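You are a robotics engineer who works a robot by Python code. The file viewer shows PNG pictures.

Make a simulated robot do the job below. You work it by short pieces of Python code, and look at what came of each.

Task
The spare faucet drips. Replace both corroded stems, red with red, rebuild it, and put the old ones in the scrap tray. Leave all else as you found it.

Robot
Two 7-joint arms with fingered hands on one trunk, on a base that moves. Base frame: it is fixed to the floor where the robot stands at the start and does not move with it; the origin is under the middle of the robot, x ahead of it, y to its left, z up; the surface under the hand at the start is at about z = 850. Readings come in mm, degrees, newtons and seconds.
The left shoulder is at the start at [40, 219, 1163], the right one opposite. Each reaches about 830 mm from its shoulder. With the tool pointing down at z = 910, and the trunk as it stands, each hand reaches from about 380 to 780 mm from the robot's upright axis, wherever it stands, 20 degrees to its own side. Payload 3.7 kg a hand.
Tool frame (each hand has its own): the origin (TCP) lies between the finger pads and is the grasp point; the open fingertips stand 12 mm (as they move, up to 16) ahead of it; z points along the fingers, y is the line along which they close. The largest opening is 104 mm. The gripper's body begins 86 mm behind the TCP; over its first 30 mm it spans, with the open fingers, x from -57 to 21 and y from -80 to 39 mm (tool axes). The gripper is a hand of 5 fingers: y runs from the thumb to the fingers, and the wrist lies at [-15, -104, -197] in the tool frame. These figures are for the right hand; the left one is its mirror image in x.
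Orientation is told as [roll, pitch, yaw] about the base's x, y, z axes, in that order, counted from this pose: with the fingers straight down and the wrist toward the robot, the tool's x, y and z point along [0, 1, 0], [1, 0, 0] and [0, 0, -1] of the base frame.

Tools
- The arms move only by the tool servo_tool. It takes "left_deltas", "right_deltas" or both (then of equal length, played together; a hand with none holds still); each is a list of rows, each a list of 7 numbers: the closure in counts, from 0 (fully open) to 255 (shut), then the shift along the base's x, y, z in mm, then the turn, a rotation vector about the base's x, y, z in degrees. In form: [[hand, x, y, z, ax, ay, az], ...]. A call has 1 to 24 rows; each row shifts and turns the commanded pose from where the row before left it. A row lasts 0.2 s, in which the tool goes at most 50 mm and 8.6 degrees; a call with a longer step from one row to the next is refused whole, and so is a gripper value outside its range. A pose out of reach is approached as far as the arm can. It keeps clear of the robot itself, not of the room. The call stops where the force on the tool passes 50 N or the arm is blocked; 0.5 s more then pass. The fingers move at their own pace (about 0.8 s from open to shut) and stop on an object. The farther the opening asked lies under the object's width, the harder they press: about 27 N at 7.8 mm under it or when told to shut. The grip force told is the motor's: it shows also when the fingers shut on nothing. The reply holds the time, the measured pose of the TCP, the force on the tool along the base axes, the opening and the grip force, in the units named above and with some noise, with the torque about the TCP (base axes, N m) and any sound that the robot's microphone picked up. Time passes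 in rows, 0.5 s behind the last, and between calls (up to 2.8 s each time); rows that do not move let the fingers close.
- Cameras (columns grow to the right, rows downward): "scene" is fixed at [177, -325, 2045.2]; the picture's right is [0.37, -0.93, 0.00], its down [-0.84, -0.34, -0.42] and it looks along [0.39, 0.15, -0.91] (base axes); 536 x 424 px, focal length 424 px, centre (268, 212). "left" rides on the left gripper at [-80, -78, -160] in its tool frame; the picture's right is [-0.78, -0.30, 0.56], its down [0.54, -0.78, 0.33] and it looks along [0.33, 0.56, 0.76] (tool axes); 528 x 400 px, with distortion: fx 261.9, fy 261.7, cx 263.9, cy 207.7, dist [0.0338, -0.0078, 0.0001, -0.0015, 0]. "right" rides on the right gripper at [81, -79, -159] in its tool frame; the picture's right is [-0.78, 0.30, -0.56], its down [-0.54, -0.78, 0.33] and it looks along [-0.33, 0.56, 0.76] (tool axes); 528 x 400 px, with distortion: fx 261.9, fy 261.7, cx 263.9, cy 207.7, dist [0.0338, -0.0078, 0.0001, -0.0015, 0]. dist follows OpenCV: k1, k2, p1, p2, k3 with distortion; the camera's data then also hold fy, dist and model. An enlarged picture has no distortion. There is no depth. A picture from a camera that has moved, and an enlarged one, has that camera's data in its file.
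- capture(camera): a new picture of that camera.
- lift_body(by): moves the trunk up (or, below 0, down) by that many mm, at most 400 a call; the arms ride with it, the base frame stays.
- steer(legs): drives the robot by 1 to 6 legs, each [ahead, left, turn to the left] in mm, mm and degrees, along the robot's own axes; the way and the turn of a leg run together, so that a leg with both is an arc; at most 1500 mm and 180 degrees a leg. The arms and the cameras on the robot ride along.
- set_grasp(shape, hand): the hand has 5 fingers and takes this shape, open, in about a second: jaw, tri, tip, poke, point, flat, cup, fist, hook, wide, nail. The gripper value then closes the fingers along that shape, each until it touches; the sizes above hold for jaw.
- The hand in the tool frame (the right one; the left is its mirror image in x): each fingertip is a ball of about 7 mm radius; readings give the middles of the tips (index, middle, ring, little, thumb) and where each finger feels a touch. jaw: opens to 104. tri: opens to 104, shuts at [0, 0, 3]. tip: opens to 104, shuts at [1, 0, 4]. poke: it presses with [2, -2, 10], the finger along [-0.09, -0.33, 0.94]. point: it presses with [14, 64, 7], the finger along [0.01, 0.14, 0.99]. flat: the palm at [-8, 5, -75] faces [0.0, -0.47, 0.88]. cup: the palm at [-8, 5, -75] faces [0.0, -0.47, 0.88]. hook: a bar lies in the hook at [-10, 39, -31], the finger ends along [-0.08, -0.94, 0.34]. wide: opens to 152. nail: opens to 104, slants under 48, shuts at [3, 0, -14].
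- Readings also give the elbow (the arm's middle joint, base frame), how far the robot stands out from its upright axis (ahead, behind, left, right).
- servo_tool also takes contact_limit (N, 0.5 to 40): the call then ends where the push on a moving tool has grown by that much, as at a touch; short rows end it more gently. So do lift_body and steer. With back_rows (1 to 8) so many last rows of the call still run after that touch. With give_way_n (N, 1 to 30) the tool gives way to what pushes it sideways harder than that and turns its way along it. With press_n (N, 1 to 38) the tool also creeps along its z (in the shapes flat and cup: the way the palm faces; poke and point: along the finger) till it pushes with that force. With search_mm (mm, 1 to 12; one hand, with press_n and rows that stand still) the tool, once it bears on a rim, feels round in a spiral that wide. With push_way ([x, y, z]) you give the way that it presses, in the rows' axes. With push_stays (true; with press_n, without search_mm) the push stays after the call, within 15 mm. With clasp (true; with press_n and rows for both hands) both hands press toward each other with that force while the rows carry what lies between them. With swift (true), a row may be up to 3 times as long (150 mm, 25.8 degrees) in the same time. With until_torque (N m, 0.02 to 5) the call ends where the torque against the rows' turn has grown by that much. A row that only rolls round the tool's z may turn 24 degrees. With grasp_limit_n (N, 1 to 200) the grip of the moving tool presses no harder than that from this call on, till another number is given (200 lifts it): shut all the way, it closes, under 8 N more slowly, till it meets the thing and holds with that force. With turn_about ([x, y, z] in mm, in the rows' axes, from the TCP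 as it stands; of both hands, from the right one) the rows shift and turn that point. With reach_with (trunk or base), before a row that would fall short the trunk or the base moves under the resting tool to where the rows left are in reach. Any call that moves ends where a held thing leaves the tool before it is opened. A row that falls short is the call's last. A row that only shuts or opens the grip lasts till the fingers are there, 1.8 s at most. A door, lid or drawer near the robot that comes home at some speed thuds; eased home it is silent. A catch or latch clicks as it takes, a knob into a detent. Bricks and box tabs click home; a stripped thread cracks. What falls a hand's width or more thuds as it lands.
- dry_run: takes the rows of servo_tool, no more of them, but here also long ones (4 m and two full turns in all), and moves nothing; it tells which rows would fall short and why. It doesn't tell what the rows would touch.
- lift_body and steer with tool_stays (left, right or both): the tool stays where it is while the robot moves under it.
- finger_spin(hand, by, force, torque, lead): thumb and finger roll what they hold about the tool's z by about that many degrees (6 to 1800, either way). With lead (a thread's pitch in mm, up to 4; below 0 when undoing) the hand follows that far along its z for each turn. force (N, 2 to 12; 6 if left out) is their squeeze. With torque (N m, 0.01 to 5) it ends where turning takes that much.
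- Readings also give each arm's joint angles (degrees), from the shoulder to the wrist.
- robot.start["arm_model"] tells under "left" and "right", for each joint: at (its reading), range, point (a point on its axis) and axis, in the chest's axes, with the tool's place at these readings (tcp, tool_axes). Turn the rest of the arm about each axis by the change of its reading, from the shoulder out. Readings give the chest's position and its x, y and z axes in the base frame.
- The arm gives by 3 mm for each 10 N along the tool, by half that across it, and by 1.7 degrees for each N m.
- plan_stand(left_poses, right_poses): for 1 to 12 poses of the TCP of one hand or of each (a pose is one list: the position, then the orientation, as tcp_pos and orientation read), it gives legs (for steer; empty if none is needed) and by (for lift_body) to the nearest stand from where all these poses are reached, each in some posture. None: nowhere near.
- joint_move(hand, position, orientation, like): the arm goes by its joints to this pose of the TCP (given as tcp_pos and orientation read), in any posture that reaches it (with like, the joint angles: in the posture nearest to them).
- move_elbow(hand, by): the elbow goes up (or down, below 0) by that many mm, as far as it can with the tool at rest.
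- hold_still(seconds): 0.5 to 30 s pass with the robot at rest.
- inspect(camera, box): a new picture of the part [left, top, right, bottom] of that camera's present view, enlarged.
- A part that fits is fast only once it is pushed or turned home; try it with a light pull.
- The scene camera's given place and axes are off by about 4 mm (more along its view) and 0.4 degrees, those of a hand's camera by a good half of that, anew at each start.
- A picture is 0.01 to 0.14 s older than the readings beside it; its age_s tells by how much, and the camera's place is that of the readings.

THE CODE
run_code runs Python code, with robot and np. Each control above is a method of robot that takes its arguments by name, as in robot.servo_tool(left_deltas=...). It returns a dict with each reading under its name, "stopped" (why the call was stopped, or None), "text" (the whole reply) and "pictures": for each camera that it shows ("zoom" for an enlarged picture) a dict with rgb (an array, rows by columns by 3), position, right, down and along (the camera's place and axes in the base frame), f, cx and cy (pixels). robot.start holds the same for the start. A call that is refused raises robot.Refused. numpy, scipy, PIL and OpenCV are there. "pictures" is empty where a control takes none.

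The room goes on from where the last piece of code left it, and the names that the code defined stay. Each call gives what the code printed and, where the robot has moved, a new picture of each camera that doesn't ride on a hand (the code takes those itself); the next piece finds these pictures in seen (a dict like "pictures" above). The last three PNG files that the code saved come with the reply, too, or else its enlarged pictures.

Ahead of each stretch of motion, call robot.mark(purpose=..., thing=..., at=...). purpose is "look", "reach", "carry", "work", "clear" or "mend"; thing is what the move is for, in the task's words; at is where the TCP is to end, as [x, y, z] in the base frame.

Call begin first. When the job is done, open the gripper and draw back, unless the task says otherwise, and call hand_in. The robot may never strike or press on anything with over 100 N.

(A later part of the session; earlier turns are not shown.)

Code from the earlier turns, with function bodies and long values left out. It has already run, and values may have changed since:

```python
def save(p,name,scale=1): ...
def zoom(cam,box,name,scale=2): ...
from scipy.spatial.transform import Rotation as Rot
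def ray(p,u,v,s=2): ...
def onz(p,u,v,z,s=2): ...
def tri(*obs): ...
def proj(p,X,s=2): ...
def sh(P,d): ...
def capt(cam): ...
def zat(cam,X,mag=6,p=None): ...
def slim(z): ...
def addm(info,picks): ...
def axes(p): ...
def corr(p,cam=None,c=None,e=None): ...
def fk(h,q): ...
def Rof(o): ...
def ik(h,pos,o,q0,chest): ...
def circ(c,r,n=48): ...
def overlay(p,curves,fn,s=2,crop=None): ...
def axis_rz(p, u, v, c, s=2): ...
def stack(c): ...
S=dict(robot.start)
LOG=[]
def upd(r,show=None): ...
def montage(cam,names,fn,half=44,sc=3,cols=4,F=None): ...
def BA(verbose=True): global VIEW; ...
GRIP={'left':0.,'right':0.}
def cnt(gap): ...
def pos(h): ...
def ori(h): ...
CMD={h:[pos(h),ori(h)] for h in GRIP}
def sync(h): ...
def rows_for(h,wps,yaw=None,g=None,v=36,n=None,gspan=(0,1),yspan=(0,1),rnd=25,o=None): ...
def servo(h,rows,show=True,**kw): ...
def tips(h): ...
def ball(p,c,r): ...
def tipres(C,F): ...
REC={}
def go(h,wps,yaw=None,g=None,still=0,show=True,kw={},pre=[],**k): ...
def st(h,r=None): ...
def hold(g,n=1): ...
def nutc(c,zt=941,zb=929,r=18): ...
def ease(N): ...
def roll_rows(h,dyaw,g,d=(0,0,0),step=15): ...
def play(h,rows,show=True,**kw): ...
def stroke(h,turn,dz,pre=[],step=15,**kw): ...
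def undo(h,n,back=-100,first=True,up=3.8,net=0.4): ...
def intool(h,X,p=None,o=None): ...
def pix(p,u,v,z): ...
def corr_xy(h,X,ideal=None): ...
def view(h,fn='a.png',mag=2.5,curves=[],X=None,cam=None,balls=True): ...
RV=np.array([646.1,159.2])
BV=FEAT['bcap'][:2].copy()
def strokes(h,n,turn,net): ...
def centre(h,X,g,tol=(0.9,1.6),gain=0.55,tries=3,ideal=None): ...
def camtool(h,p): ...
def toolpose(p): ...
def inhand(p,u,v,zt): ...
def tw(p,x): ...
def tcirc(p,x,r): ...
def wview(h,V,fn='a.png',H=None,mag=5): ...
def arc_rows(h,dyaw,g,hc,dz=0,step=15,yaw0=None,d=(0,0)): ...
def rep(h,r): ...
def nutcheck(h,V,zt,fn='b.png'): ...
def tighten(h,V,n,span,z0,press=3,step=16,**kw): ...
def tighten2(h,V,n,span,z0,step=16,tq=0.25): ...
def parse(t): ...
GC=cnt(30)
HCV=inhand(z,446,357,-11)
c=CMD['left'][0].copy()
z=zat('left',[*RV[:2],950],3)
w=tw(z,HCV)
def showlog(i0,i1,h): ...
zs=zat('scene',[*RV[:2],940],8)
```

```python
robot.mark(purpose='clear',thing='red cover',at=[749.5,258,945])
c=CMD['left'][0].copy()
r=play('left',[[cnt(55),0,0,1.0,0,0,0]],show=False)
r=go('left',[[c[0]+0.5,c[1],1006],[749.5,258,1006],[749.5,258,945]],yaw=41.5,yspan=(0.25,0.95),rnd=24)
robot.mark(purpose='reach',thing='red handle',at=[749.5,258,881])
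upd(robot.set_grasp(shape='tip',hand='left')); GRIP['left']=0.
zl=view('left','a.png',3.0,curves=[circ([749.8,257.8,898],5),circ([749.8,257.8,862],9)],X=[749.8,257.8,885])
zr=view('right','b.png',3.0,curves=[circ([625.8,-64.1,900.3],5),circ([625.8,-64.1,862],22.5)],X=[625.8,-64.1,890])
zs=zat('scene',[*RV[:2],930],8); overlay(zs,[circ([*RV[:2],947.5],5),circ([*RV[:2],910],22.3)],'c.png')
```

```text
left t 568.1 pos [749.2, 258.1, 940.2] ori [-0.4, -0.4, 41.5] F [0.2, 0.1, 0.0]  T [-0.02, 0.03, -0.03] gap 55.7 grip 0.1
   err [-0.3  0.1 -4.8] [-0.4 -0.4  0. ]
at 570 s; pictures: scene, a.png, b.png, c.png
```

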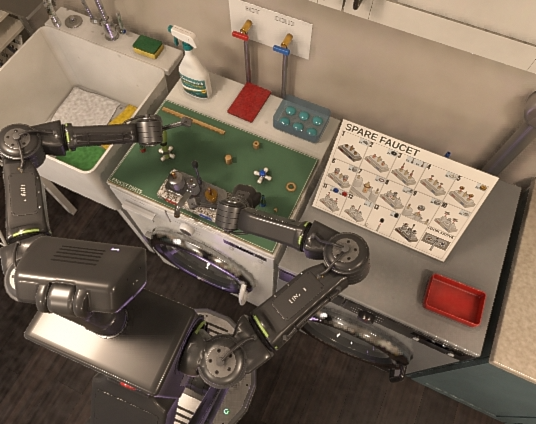

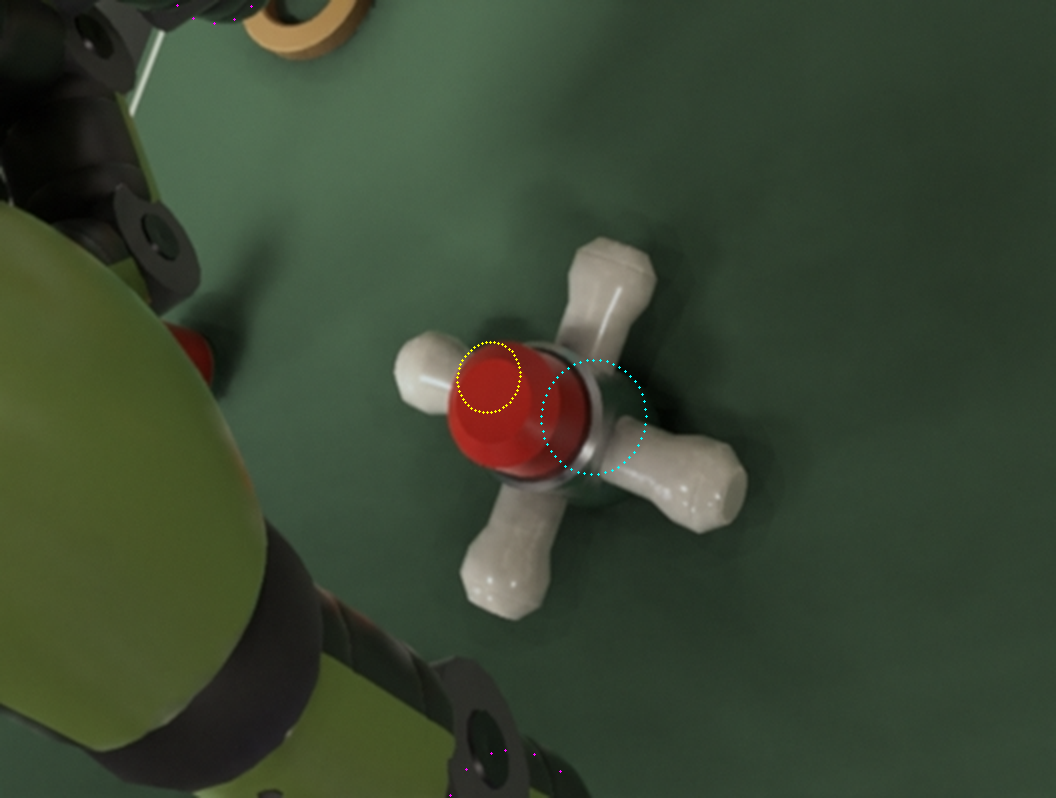

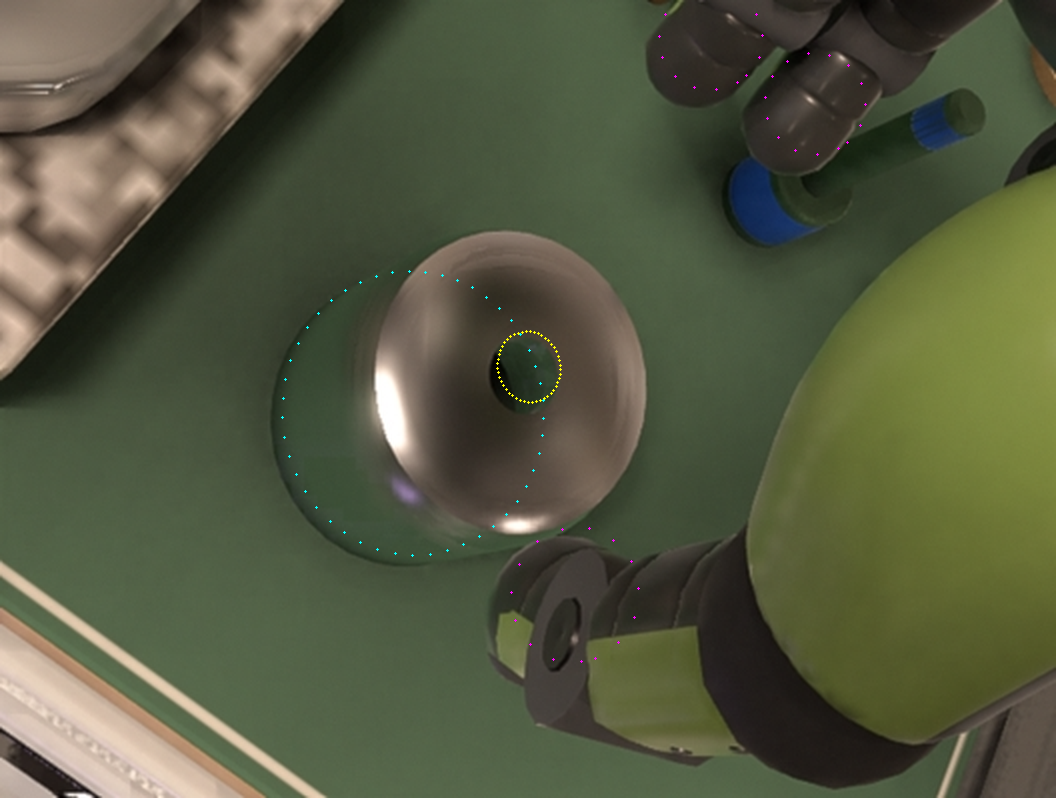

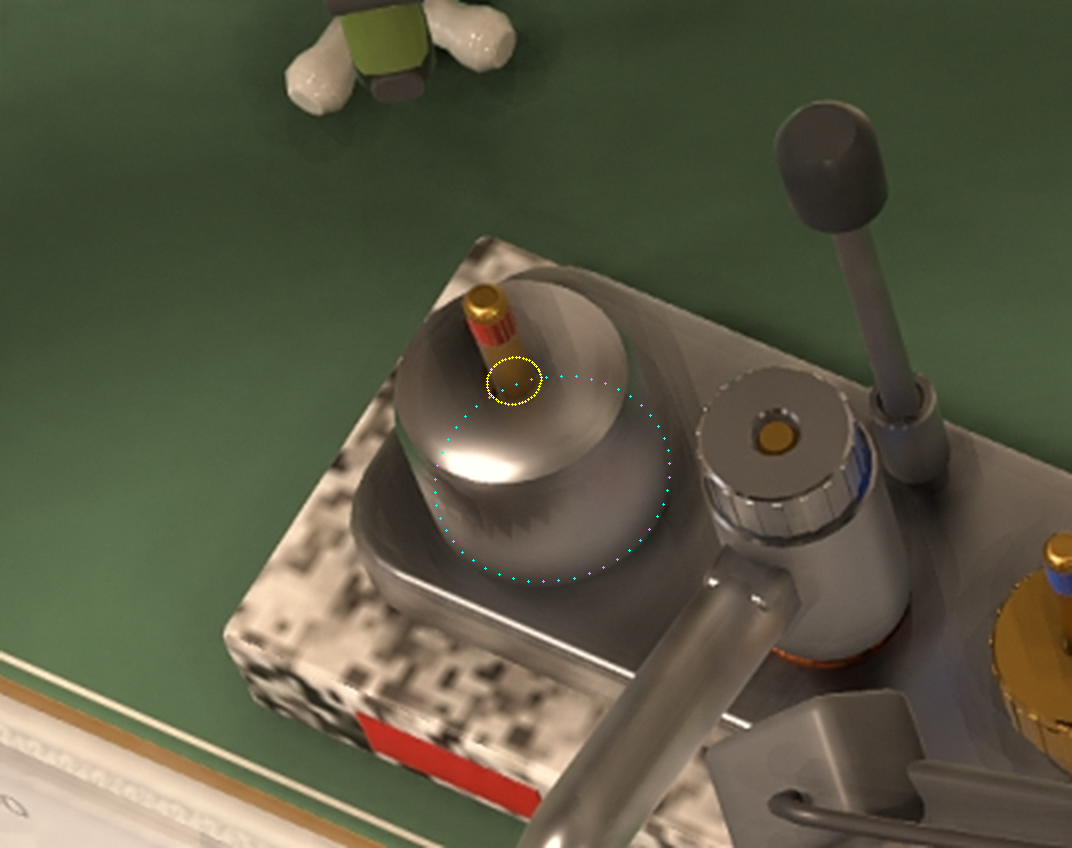

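```python
print('left',pos('left'),CMD['left']); CMD['left'][0][2]=pos('left')[2]
CB=pix(zr,524,373,900.3); print(CB, pos('right'), CMD['right'])
T=CB[:2]-(Rof([0,0,8])@[0,0.6,0])[:2]
robot.mark(purpose='reach',thing='blue cover',at=[*T,889.5])
r=go('right',[[*T,889.5]],v=18,kw=dict(contact_limit=6))
t=intool('right',CB); print(t)
d=(Rof(ori('right'))@np.r_[t[:2]-[0,0.6],0])*0.5
if not r['stopped']: r=play('right',[[cnt(50),float(d[0]),float(d[1]),0,0,0,0]]+hold(GC),grasp_limit_n=10)
z=view('right','b.png',3)
HCB=np.array([0,0.5,pos('right')[2]-900.3])
overlay(z,[tcirc(z,HCB,5.2),tcirc(z,HCB+[0,0,38.3],22.3)],'b.png')
```

```text
left [749.5 257.9 940.6] [array([749.5, 258. , 945. ]), array([ 0. ,  0. , 41.5])]
[624.5 -63.9 900.3] [627.3 -64.1 943.6] [array([625.6, -63.8, 942. ]), array([0., 0., 8.])]
right t 573.3 pos [623.1, -63.8, 889.8] ori [-0.1, -0.1, 7.5] F [0.0, 0.0, -0.8]  T [-0.03, 0.0, -0.03] gap 56.9 grip 0.0
   err [-0.8  0.1  0.3] [-0.1 -0.1 -0.5]
[ -0.3   1.4 -10.5]
right t 575.0 pos [624.9, -63.2, 890.0] ori [-0.1, -0.1, 7.5] F [0.1, 0.6, -0.5]  T [0.05, -0.03, -0.01] gap 40.2 grip 10.3
   | right_touch: [[8.2, 22.2, 4.8], [-5.7, 22.0, 4.4], -, -, [1.0, -22.5, 3.3]]
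at 575 s; pictures: scene, b.png
```

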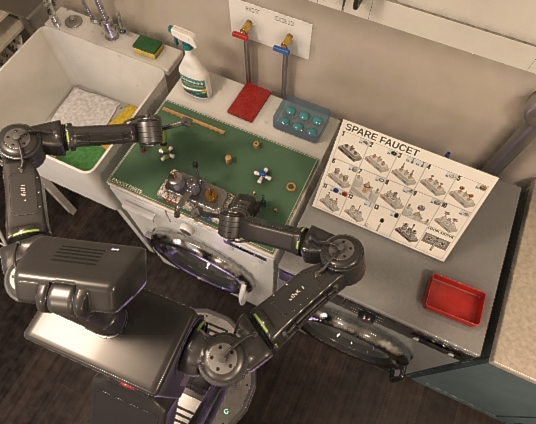

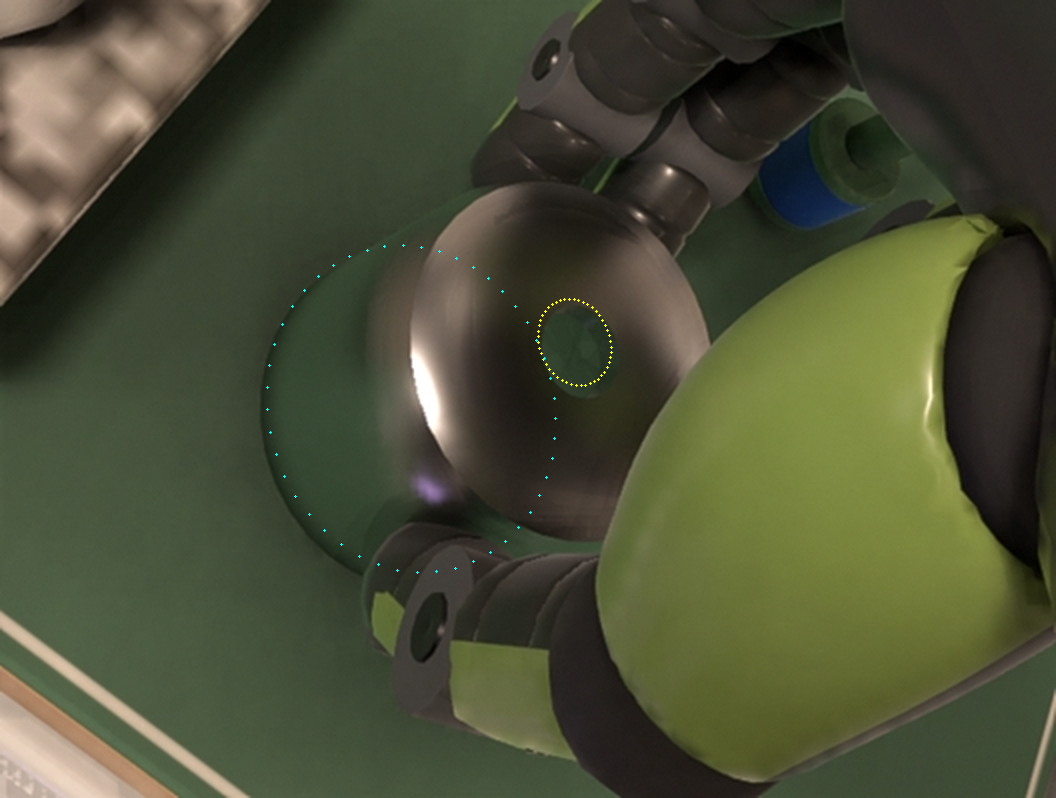

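```python
HCB=inhand(z,577,351,HCB[2]); print(HCB)
T=np.array(BV[:2])-(Rof([0,0,5])@HCB)[:2]
robot.mark(purpose='carry',thing='blue cover',at=[*T,938])
c=CMD['right'][0].copy()
r=go('right',[[c[0],c[1],1018],[*T,1018],[*T,977]],yaw=5,rnd=24)
z=zat('right',[*BV[:2],970],3); w=tw(z,HCB); print('off',w[:2]-BV[:2],w[2])
overlay(z,[circ([*BV[:2],976.5],3),circ([*BV[:2],941.3],17.5),tcirc(z,HCB,5.2),circ([*BV[:2],w[2]],5.2),tcirc(z,HCB+[0,0,38.3],22.3)],'a.png')
```

```text
[ -0.6  -0.4 -10.3]
right t 577.9 pos [639.7, 40.1, 977.4] ori [-0.1, 0.0, 4.6] F [-0.1, -0.5, -0.5]  T [-0.01, 0.03, 0.02] gap 40.0 grip 10.3
   | right_touch: [[8.1, 22.0, 4.0], [-5.8, 22.2, 3.7], -, -, [0.8, -21.8, 3.3]]
   err [-0.1  0.1  0.4] [-0.1  0.  -0.4]
off [1.2 0.4] 989.1816605231398
at 578 s; pictures: scene, a.png
```

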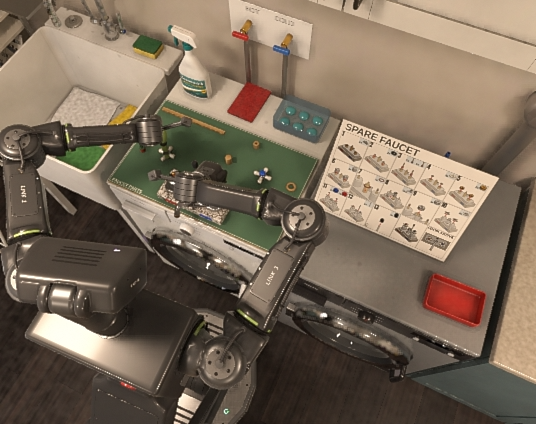

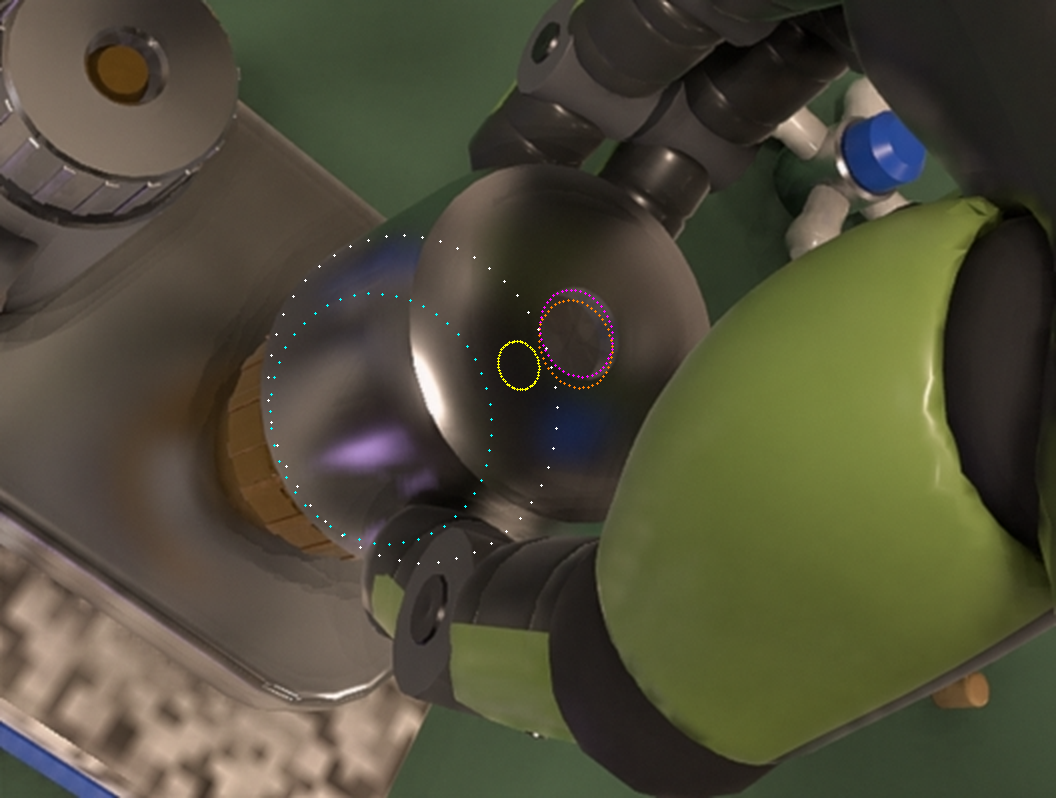

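```python
c=CMD['right'][0].copy()
r=go('right',[[c[0]-0.5,c[1]-0.2,970],[c[0]-0.5,c[1]-0.2,933]],v=5,rnd=3,kw=dict(contact_limit=5))
z=zat('right',[*BV[:2],950],3); w=tw(z,HCB); print('off',w[:2]-BV[:2],w[2],CMD['right'])
overlay(z,[circ([*BV[:2],976.5],3),tcirc(z,HCB,5.2),circ([*BV[:2],948],5.2),circ([*BV[:2],910],22.3)],'a.png')
```

```text
right t 583.0 pos [639.8, 40.0, 936.8] ori [-0.1, 0.0, 4.6] F [-0.5, -0.2, 1.6]  T [-0.01, 0.0, 0.02] gap 40.0 grip 10.2
   | right_touch: [[7.8, 22.2, 3.7], [-6.9, 21.9, 2.9], -, -, [0.2, -21.6, 2.6]]
   | stopped in row 10 (right hand): the force on the tool changed by as much as was asked; the commanded pose now lies on the row's line, as far along as the tool got
off [ 1.1 -0.1] 947.6771722210913 [array([639.8,  40. , 936.8]), array([-0.1,  0. ,  4.6])]
at 583 s; pictures: scene, a.png
```

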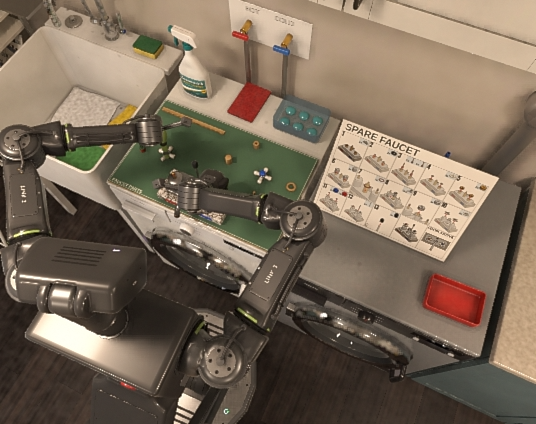

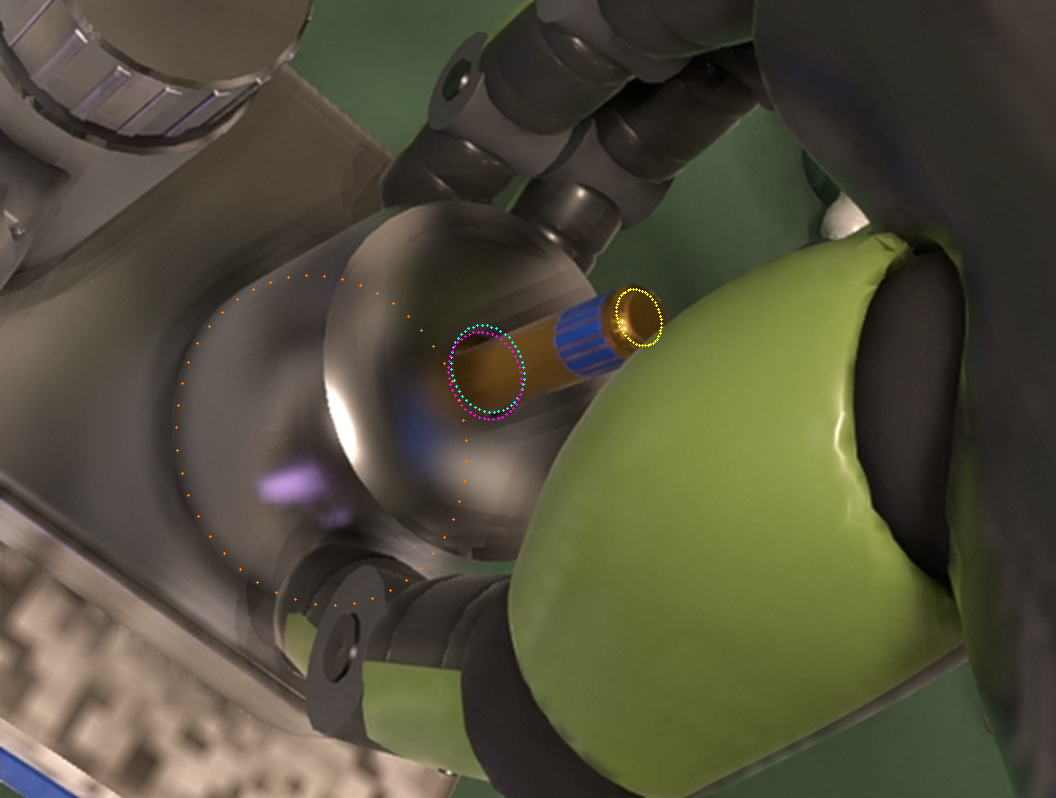

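```python
robot.mark(purpose='clear',thing='blue cover',at=[791,-62,965])
c=CMD['right'][0].copy()
r=play('right',[[cnt(55),0,0,1.0,0,0,0]],show=False)
r=go('right',[[c[0],c[1],1008],[791,-62,1000],[791,-62,965]],yaw=-10,yspan=(0.25,0.95),rnd=24)
robot.mark(purpose='reach',thing='blue handle',at=[791,-62,879])
upd(robot.set_grasp(shape='tip',hand='right')); GRIP['right']=0.
print(pos('right'),CMD['right'],pos('left'),CMD['left'])
zl=zat('left',[749.8,257.8,885],4); overlay(zl,[],'a.png')
zs=zat('scene',[749.8,257.8,885],12); overlay(zs,[],'b.png')
p=REC['L_handle_on']['pic']; overlay(p,[],'c.png')
```

```text
right t 586.1 pos [790.2, -61.2, 962.4] ori [0.0, 0.0, -10.1] F [-1.1, 0.3, -0.5]  T [0.02, -0.03, -0.02] gap 55.0 grip 0.0
   err [-0.8  0.8 -2.6] [ 0.   0.  -0.1]
[790.5 -60.8 962.4] [array([791., -62., 965.]), array([  0.,   0., -10.])] [750.7 257.6 940. ] [array([749.5, 258. , 940.6]), array([ 0. ,  0. , 41.5])]
at 588 s; pictures: scene, a.png, b.png, c.png
```

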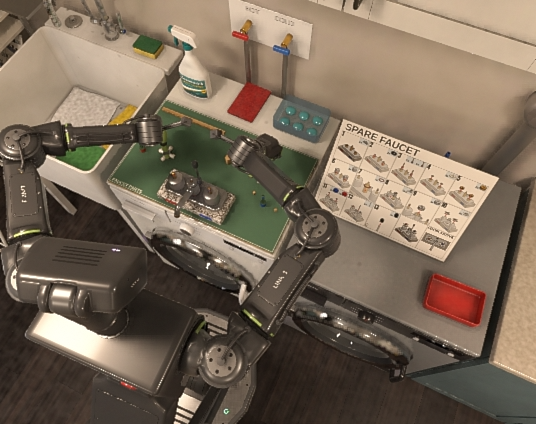

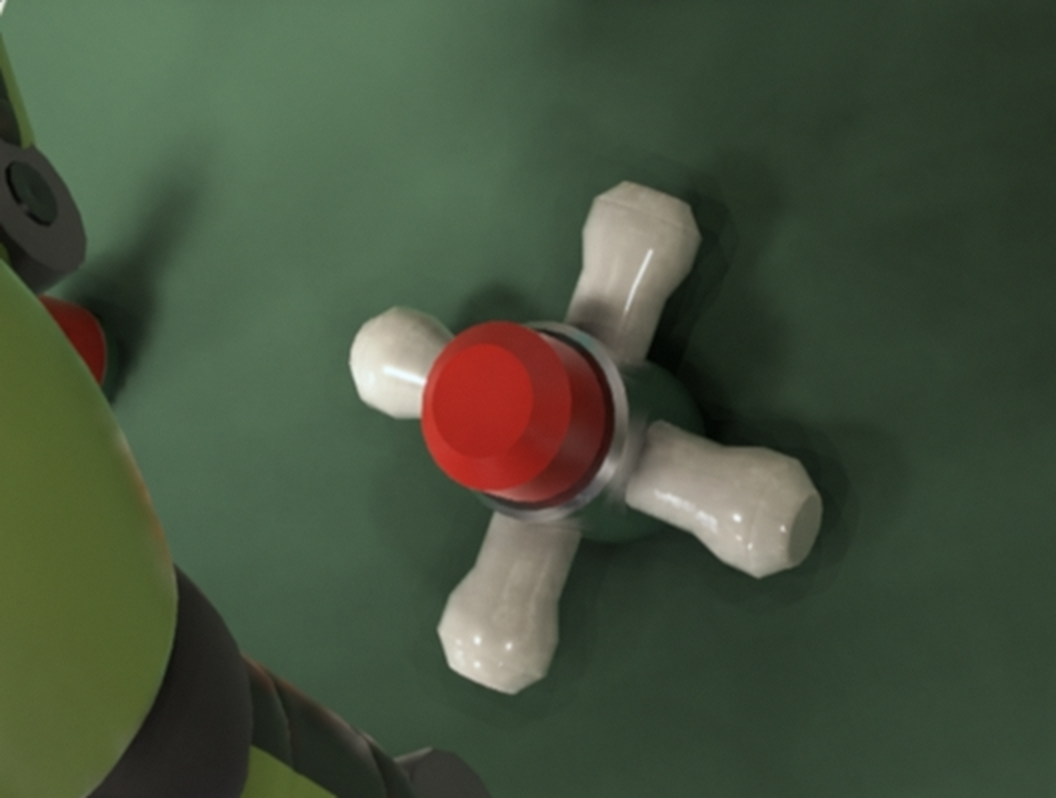

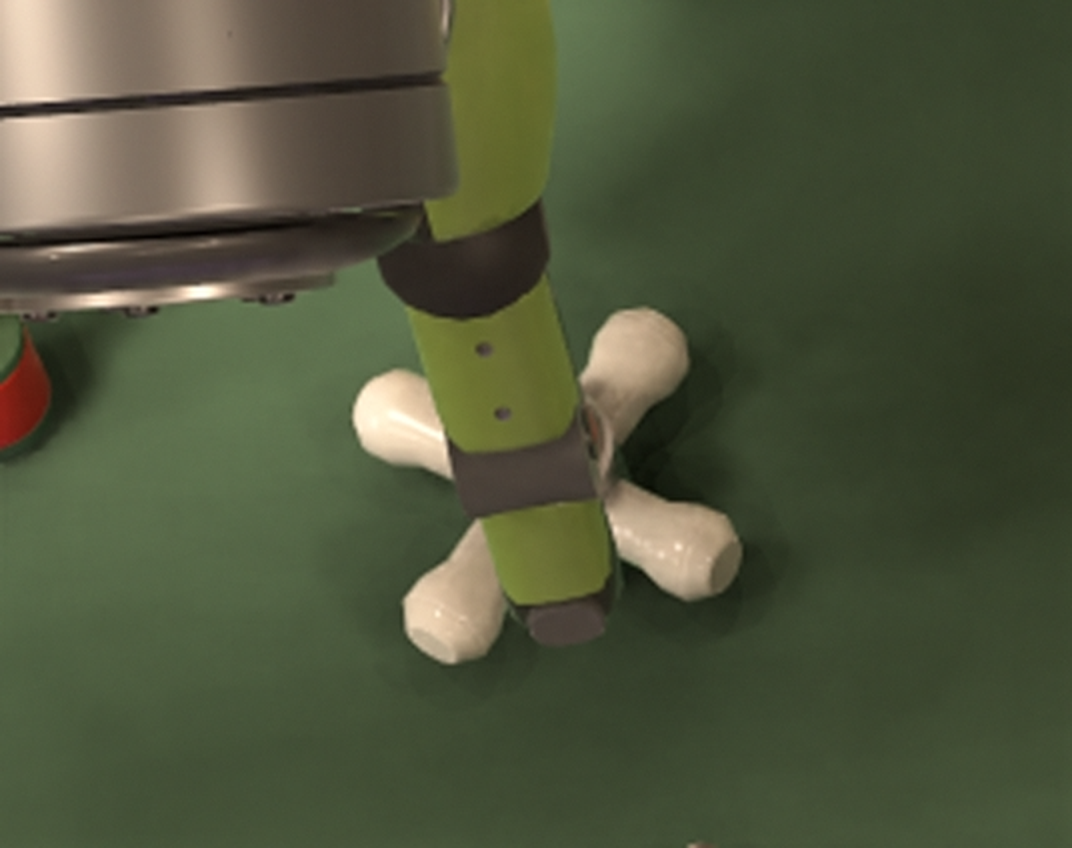

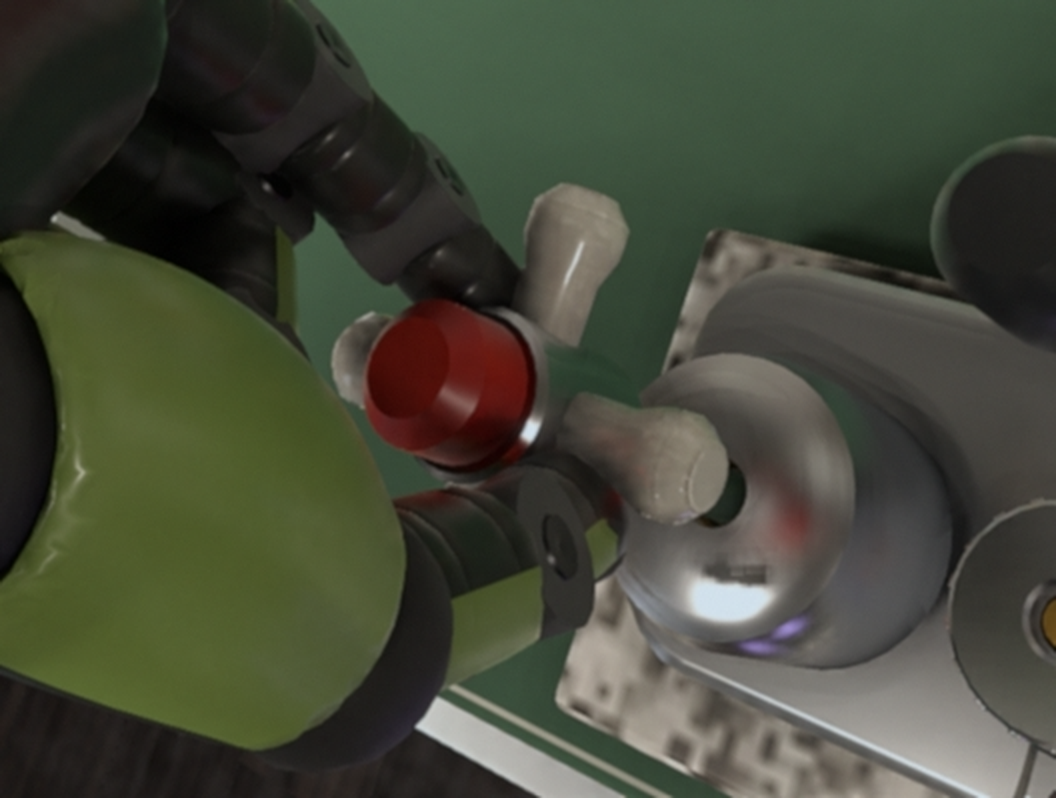

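```python
print(pix(zl,482,401,898.5))
for zz in [872,875,878,881]:
    P=np.array([pix(zl,*uv,zz) for uv in [(642,236),(762,510),(498,636),(402,362)]])
    print(zz,P.mean(0),np.degrees(np.arctan2(*(P[0]-P[2])[1::-1])),np.degrees(np.arctan2(*(P[3]-P[1])[1::-1])),np.linalg.norm(P[0]-P[2]),np.linalg.norm(P[3]-P[1]))
p=REC['L_handle_on']['pic']; print(toolpose(p)[0]); print(inhand(p,410,372,-17.5))
```

```text
[746.7 255.8 898.5]
872 [746.8 258.1 872. ] -5.285489031791139 84.97925607009591 48.58352258693748 48.774275316128715
875 [746.8 256.6 875. ] -5.2854890317911885 84.97925607009603 47.943244644219995 48.13148346008198
878 [746.7 255.1 878. ] -5.285489031791172 84.97925607009601 47.30296670150251 47.48869160403514
881 [746.7 253.6 881. ] -5.285489031791168 84.979256070096 46.66268875878491 46.84589974798836
[ 647.1  160.  1009.5]
[  1.1  -0.3 -17.5]
at 588 s; pictures: none, as the robot has not moved
```

```python
HR=np.array([746.9,256.0,898.5])
robot.mark(purpose='reach',thing='red handle',at=[*HR[:2],881])
r=go('left',[[*HR[:2],912],[*HR[:2],881]],yaw=40,g=cnt(42),gspan=(0,0.45),yspan=(0,0.5),n=8,rnd=5,kw=dict(contact_limit=5))
z=view('left','a.png',3.0,curves=[circ(HR,5.5)])
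print(intool('left',HR),S['left_fingertips'])
```

```text
left t 590.6 pos [747.5, 255.5, 880.7] ori [-0.4, -0.2, 39.9] F [0.0, 0.4, -0.4]  T [-0.01, 0.01, 0.02] gap 40.5 grip 0.0
   err [ 0.6 -0.5 -0.3] [-0.4 -0.2 -0.1]
[  0.6  -0.1 -17.8] [[-0.4, 28.1, 3.9], [8.1, -3.0, -46.9], [25.2, -7.2, -56.1], [35.8, -7.7, -62.1], [0.5, -28.7, 2.9]]
at 591 s; pictures: scene, a.png
```

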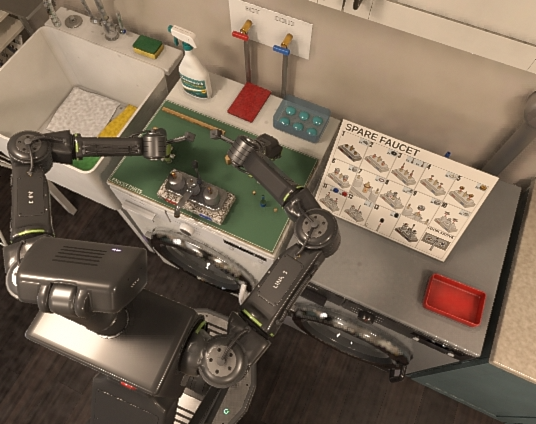

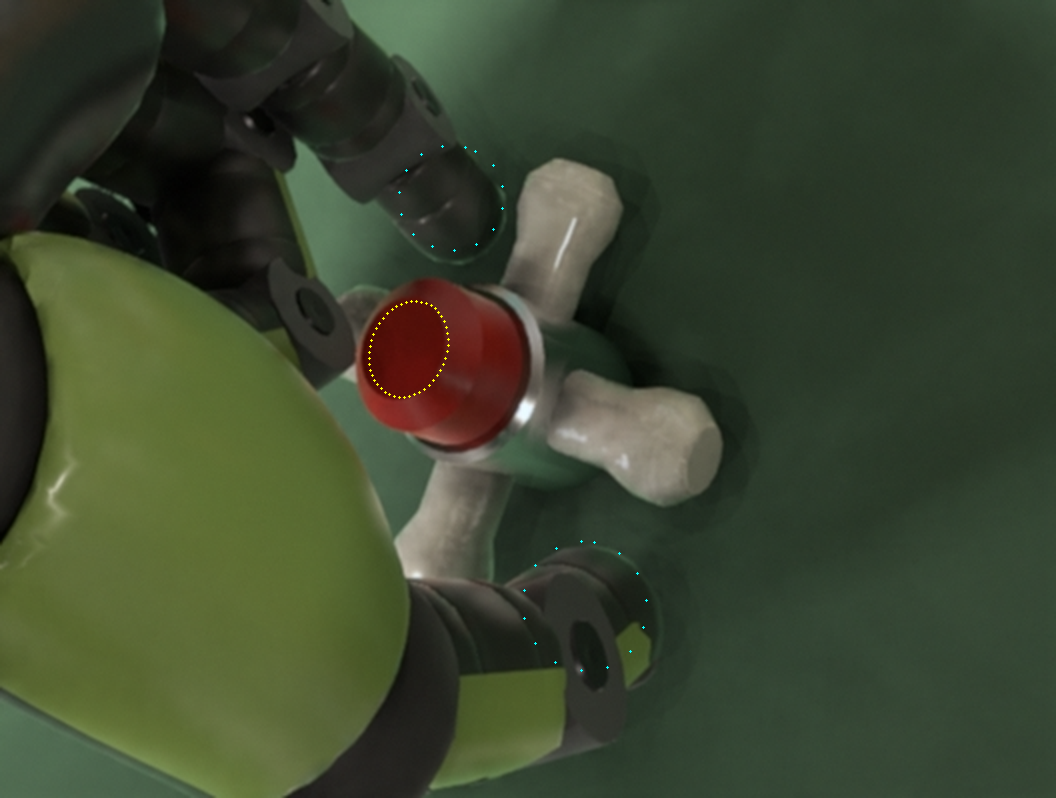

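```python
GH=cnt(10)
r=play('left',hold(GH),grasp_limit_n=16)
z=view('left','a.png',3.0)
HH=np.array([0.5,-0.2,pos('left')[2]-898.5])
overlay(z,[tcirc(z,HH,5.5),tcirc(z,HH+[0,0,36.5],11)],'a.png'); print(S['left_fingertips'])
```

```text
left t 594.0 pos [747.5, 255.4, 880.7] ori [-0.4, -0.2, 39.9] F [-0.1, -1.2, -1.0] ('mean', [0.14, -0.03, 0.04]) T [-0.04, -0.01, 0.02] gap 18.8 grip 7.3
   | left_touch: [[-1.7, 9.1, 4.2], -, -, -, [-0.2, -13.0, 2.9]]
[[-0.9, 13.2, 4.6], [8.2, -3.3, -52.8], [24.0, -7.1, -60.7], [36.0, -7.4, -65.8], [0.2, -19.0, 2.6]]
at 594 s; pictures: scene, a.png
```

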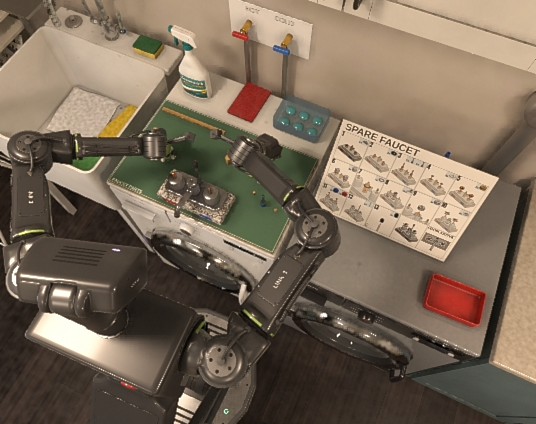

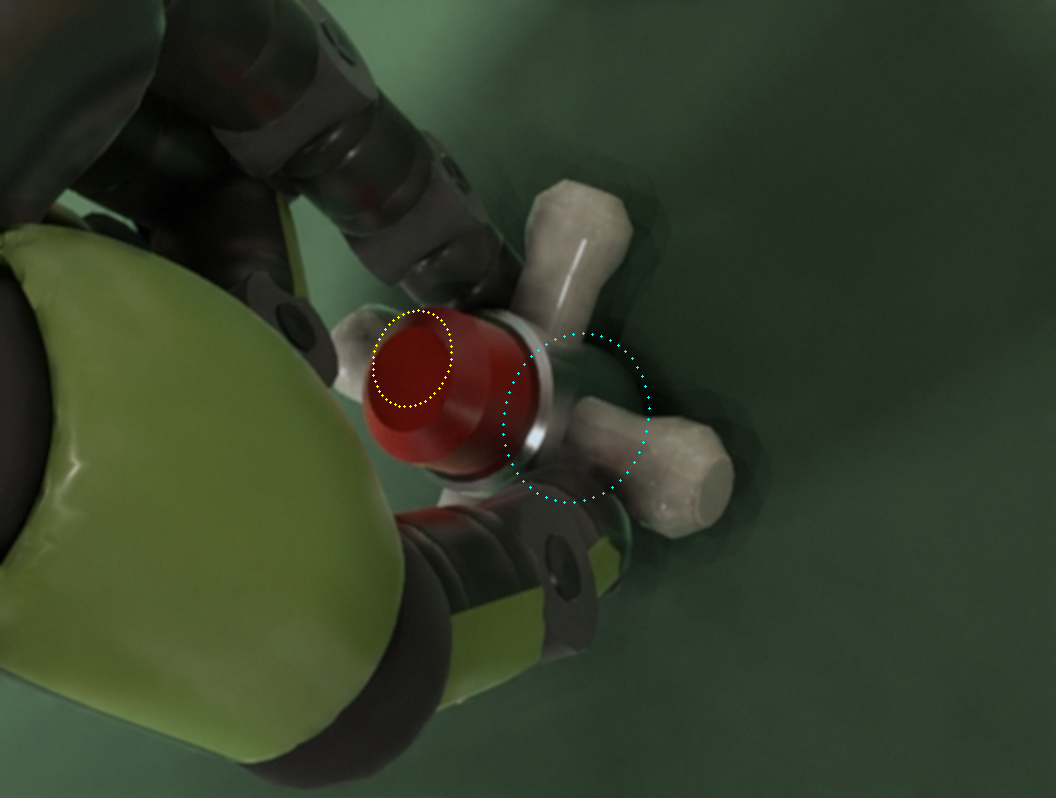

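```python
HH=inhand(z,412,376,HH[2]); print(HH)
T=np.array(RV[:2])-(Rof([0,0,41.5])@HH)[:2]
robot.mark(purpose='carry',thing='red handle',at=[*T,978.3])
c=CMD['left'][0].copy()
r=go('left',[[c[0],c[1],960],[T[0]+28,T[1]+26,1012],[*T,1012],[*T,1001]],yaw=41.5,rnd=18)
z=zat('left',[*RV[:2],985],4); w=tw(z,HH+[0,0,36.5]); print('off',w[:2]-RV[:2],w[2]); print(S['left_fingertips'])
overlay(z,[tcirc(z,HH,5.5),tcirc(z,HH+[0,0,36.5],11),circ([*RV[:2],976.5],3),circ([*RV[:2],948],5)],'a.png')
zs=zat('scene',[*RV[:2],985],10); overlay(zs,[circ([*RV[:2],976.5],3)],'b.png')
zr=zat('right',[*RV[:2],985],6)
if zr is not None: overlay(zr,[circ([*RV[:2],976.5],3)],'c.png')
```

```text
[  1.2  -2.1 -17.8]
left t 596.3 pos [652.8, 156.9, 999.9] ori [-0.4, -0.4, 41.5] F [-0.2, 0.4, -0.6]  T [0.0, 0.02, 0.01] gap 18.8 grip 7.4
   | left_touch: [[0.0, 8.8, 3.7], -, -, -, [0.6, -12.5, 2.6]]
   err [ 4.3 -2.8 -1.1] [-0.4 -0.4  0. ]
off [ 4.1 -3.2] 981.854336716435
[[0.0, 14.0, 3.9], [7.6, -2.5, -59.5], [25.1, -4.4, -65.9], [36.7, -6.1, -70.9], [-0.2, -17.7, 2.2]]
at 598 s; pictures: scene, a.png, b.png
```

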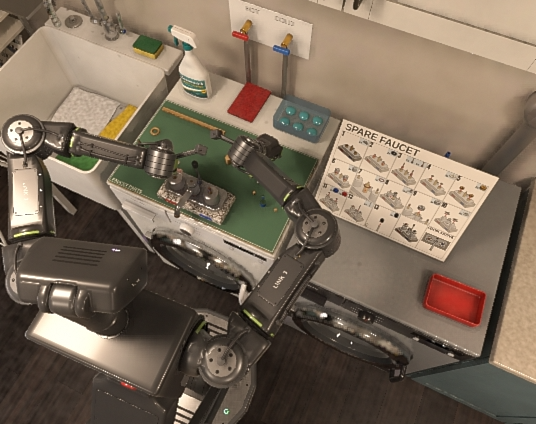

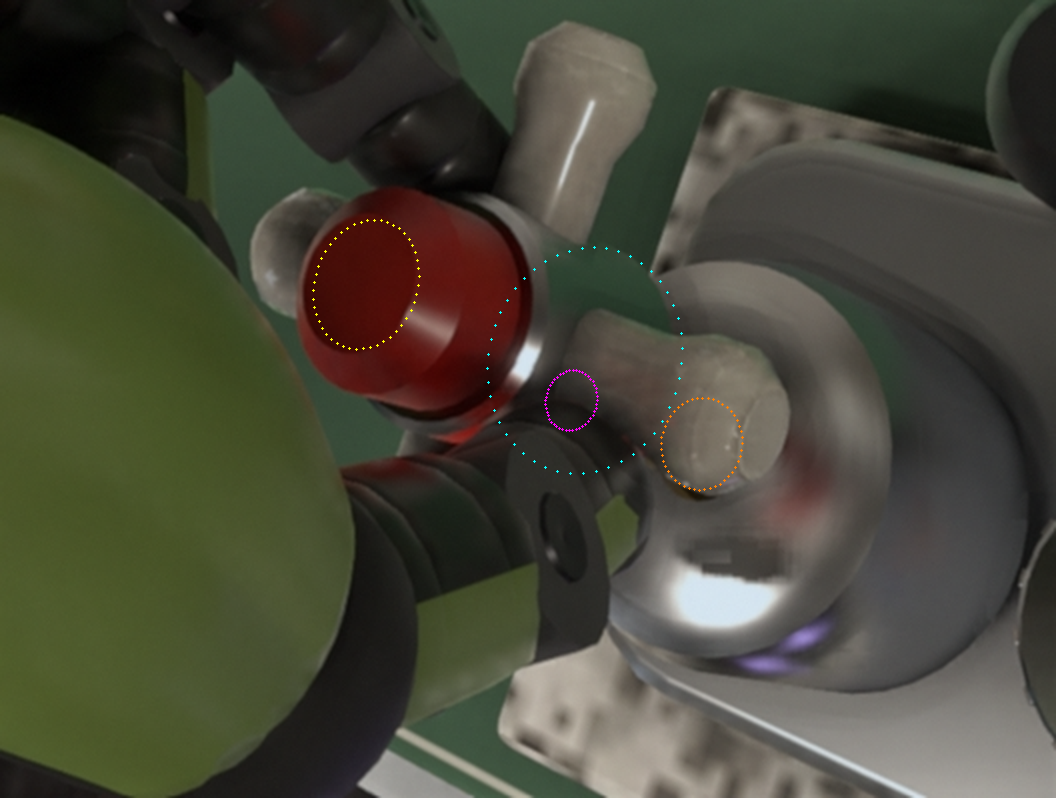

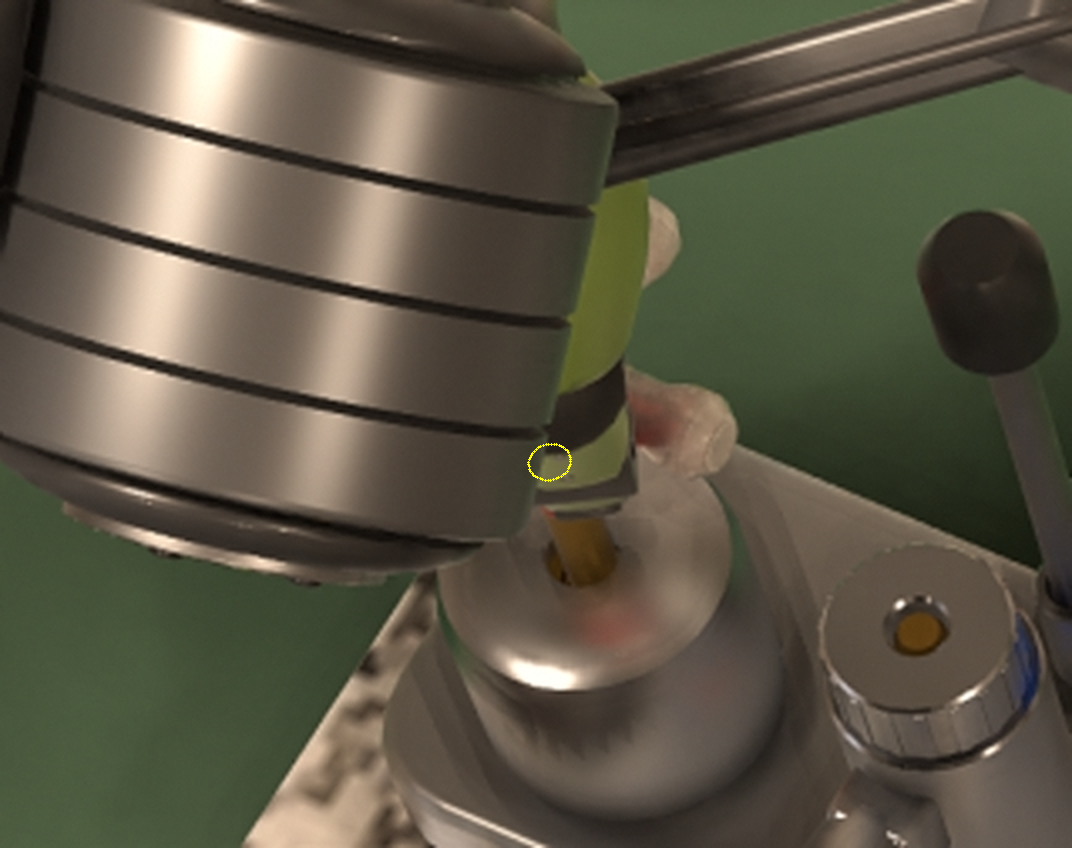

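```python
def hmodel(z,H,ang=45,tilt=(0,0)):
    Rt=Rot.from_rotvec(np.radians([tilt[0],tilt[1],0])).as_matrix(); piv=np.array([H[0],H[1],3.5])
    f=lambda x: tw(z,piv+Rt@(np.array(x)-piv))
    a=np.linspace(0,2*np.pi,50)
    cs=[np.array([f(H+[r*np.cos(t),r*np.sin(t),dz]) for t in a]) for r,dz in [(5.5,0),(11,36.5),(11,14)]]
    B=[f(H+[23.8*np.cos(np.radians(ang+90*k)),23.8*np.sin(np.radians(ang+90*k)),22]) for k in range(4)]
    cs.append(np.vstack([ball(z,b,6.2) for b in B])); return cs
z=zat('left',[*RV[:2],985],4); w=tw(z,HH+[0,0,36.5]); print('off',w[:2]-RV[:2],w[2],toolpose(z)[0],CMD['left'])
overlay(z,hmodel(z,HH)+[np.vstack([circ([*RV[:2],948],5),circ([*RV[:2],910],22.3)])],'a.png')
p=REC['L_handle_on']['pic']; overlay(p,hmodel(p,np.array([1.1,-0.3,-17.5]))+[np.vstack([circ([*RV[:2],948],5),circ([*RV[:2],910],22.3)])],'b.png')
print(LOG[-1])
```

```text
off [ 4.4 -3.4] 981.6511438315329 [ 652.6  156.3 1000.4] [array([ 648.5,  159.7, 1001. ]), array([ 0. ,  0. , 41.5])]
clock: 596.3
left_tcp_pos: [652.8, 156.9, 999.9]
left_orientation: [-0.4, -0.4, 41.5]
left_force: [-0.2, 0.4, -0.6]
left_torque: [0.0, 0.02, 0.01]
left_finger_gap: 18.8
left_grasp_force: 7.4
left_shape: tip
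left_fingertips: [[0.0, 14.0, 3.9], [7.6, -2.5, -59.5], [25.1, -4.4, -65.9], [36.7, -6.1, -70.9], [-0.2, -17.7, 2.2]]
left_touch: [[0.0, 8.8, 3.7], -, -, -, [0.6, -12.5, 2.6]]
left_joint angles: [109.5, 33.1, -105.3, 114.9, 70.4, -98.3, 120.4]
left_elbow: [477.3, 378.4, 1249.5]
right_tcp_pos: [790.7, -60.8, 962.3]
right_orientation: [-0.2, 0.0, -10.3]
right_force: [0.7, 0.6, -0.5]
right_torque: [0.01, 0.0, -0.03]
right_finger_gap: 97.6
right_grasp_force: 0.1
right_shape: tip
right_fingertips: [[1.1, 58.7, 2.3], [-8.7, -3.7, -47.5], [-24.6, -6.6, -56.3], [-35.1, -7.7, -61.8], [0.8, -59.3, 1.8]]
right_joint angles: [99.4, 18.8, -104.3, 81.5, -116.6, 71.0, -99.2]
right_elbow: [525.3, -302.7, 1206.2]
left joints allow a turn about the tool's z of: [260.0, -90.0]
trunk travel left (down, up): [-398.0, 73.0]
robot x, y, heading: [183.0, 3.8, 0.4]
stands out: [679.0, 344.0, 445.0, 375.0]
chest position: [183.8, 0.8, 1160.2]
chest axes: [[1.0, 0.0047, -0.0031], [-0.0048, 1.0, -0.0006], [0.0031, 0.0006, 1.0]]
at 600 s; pictures: a.png, b.png
```

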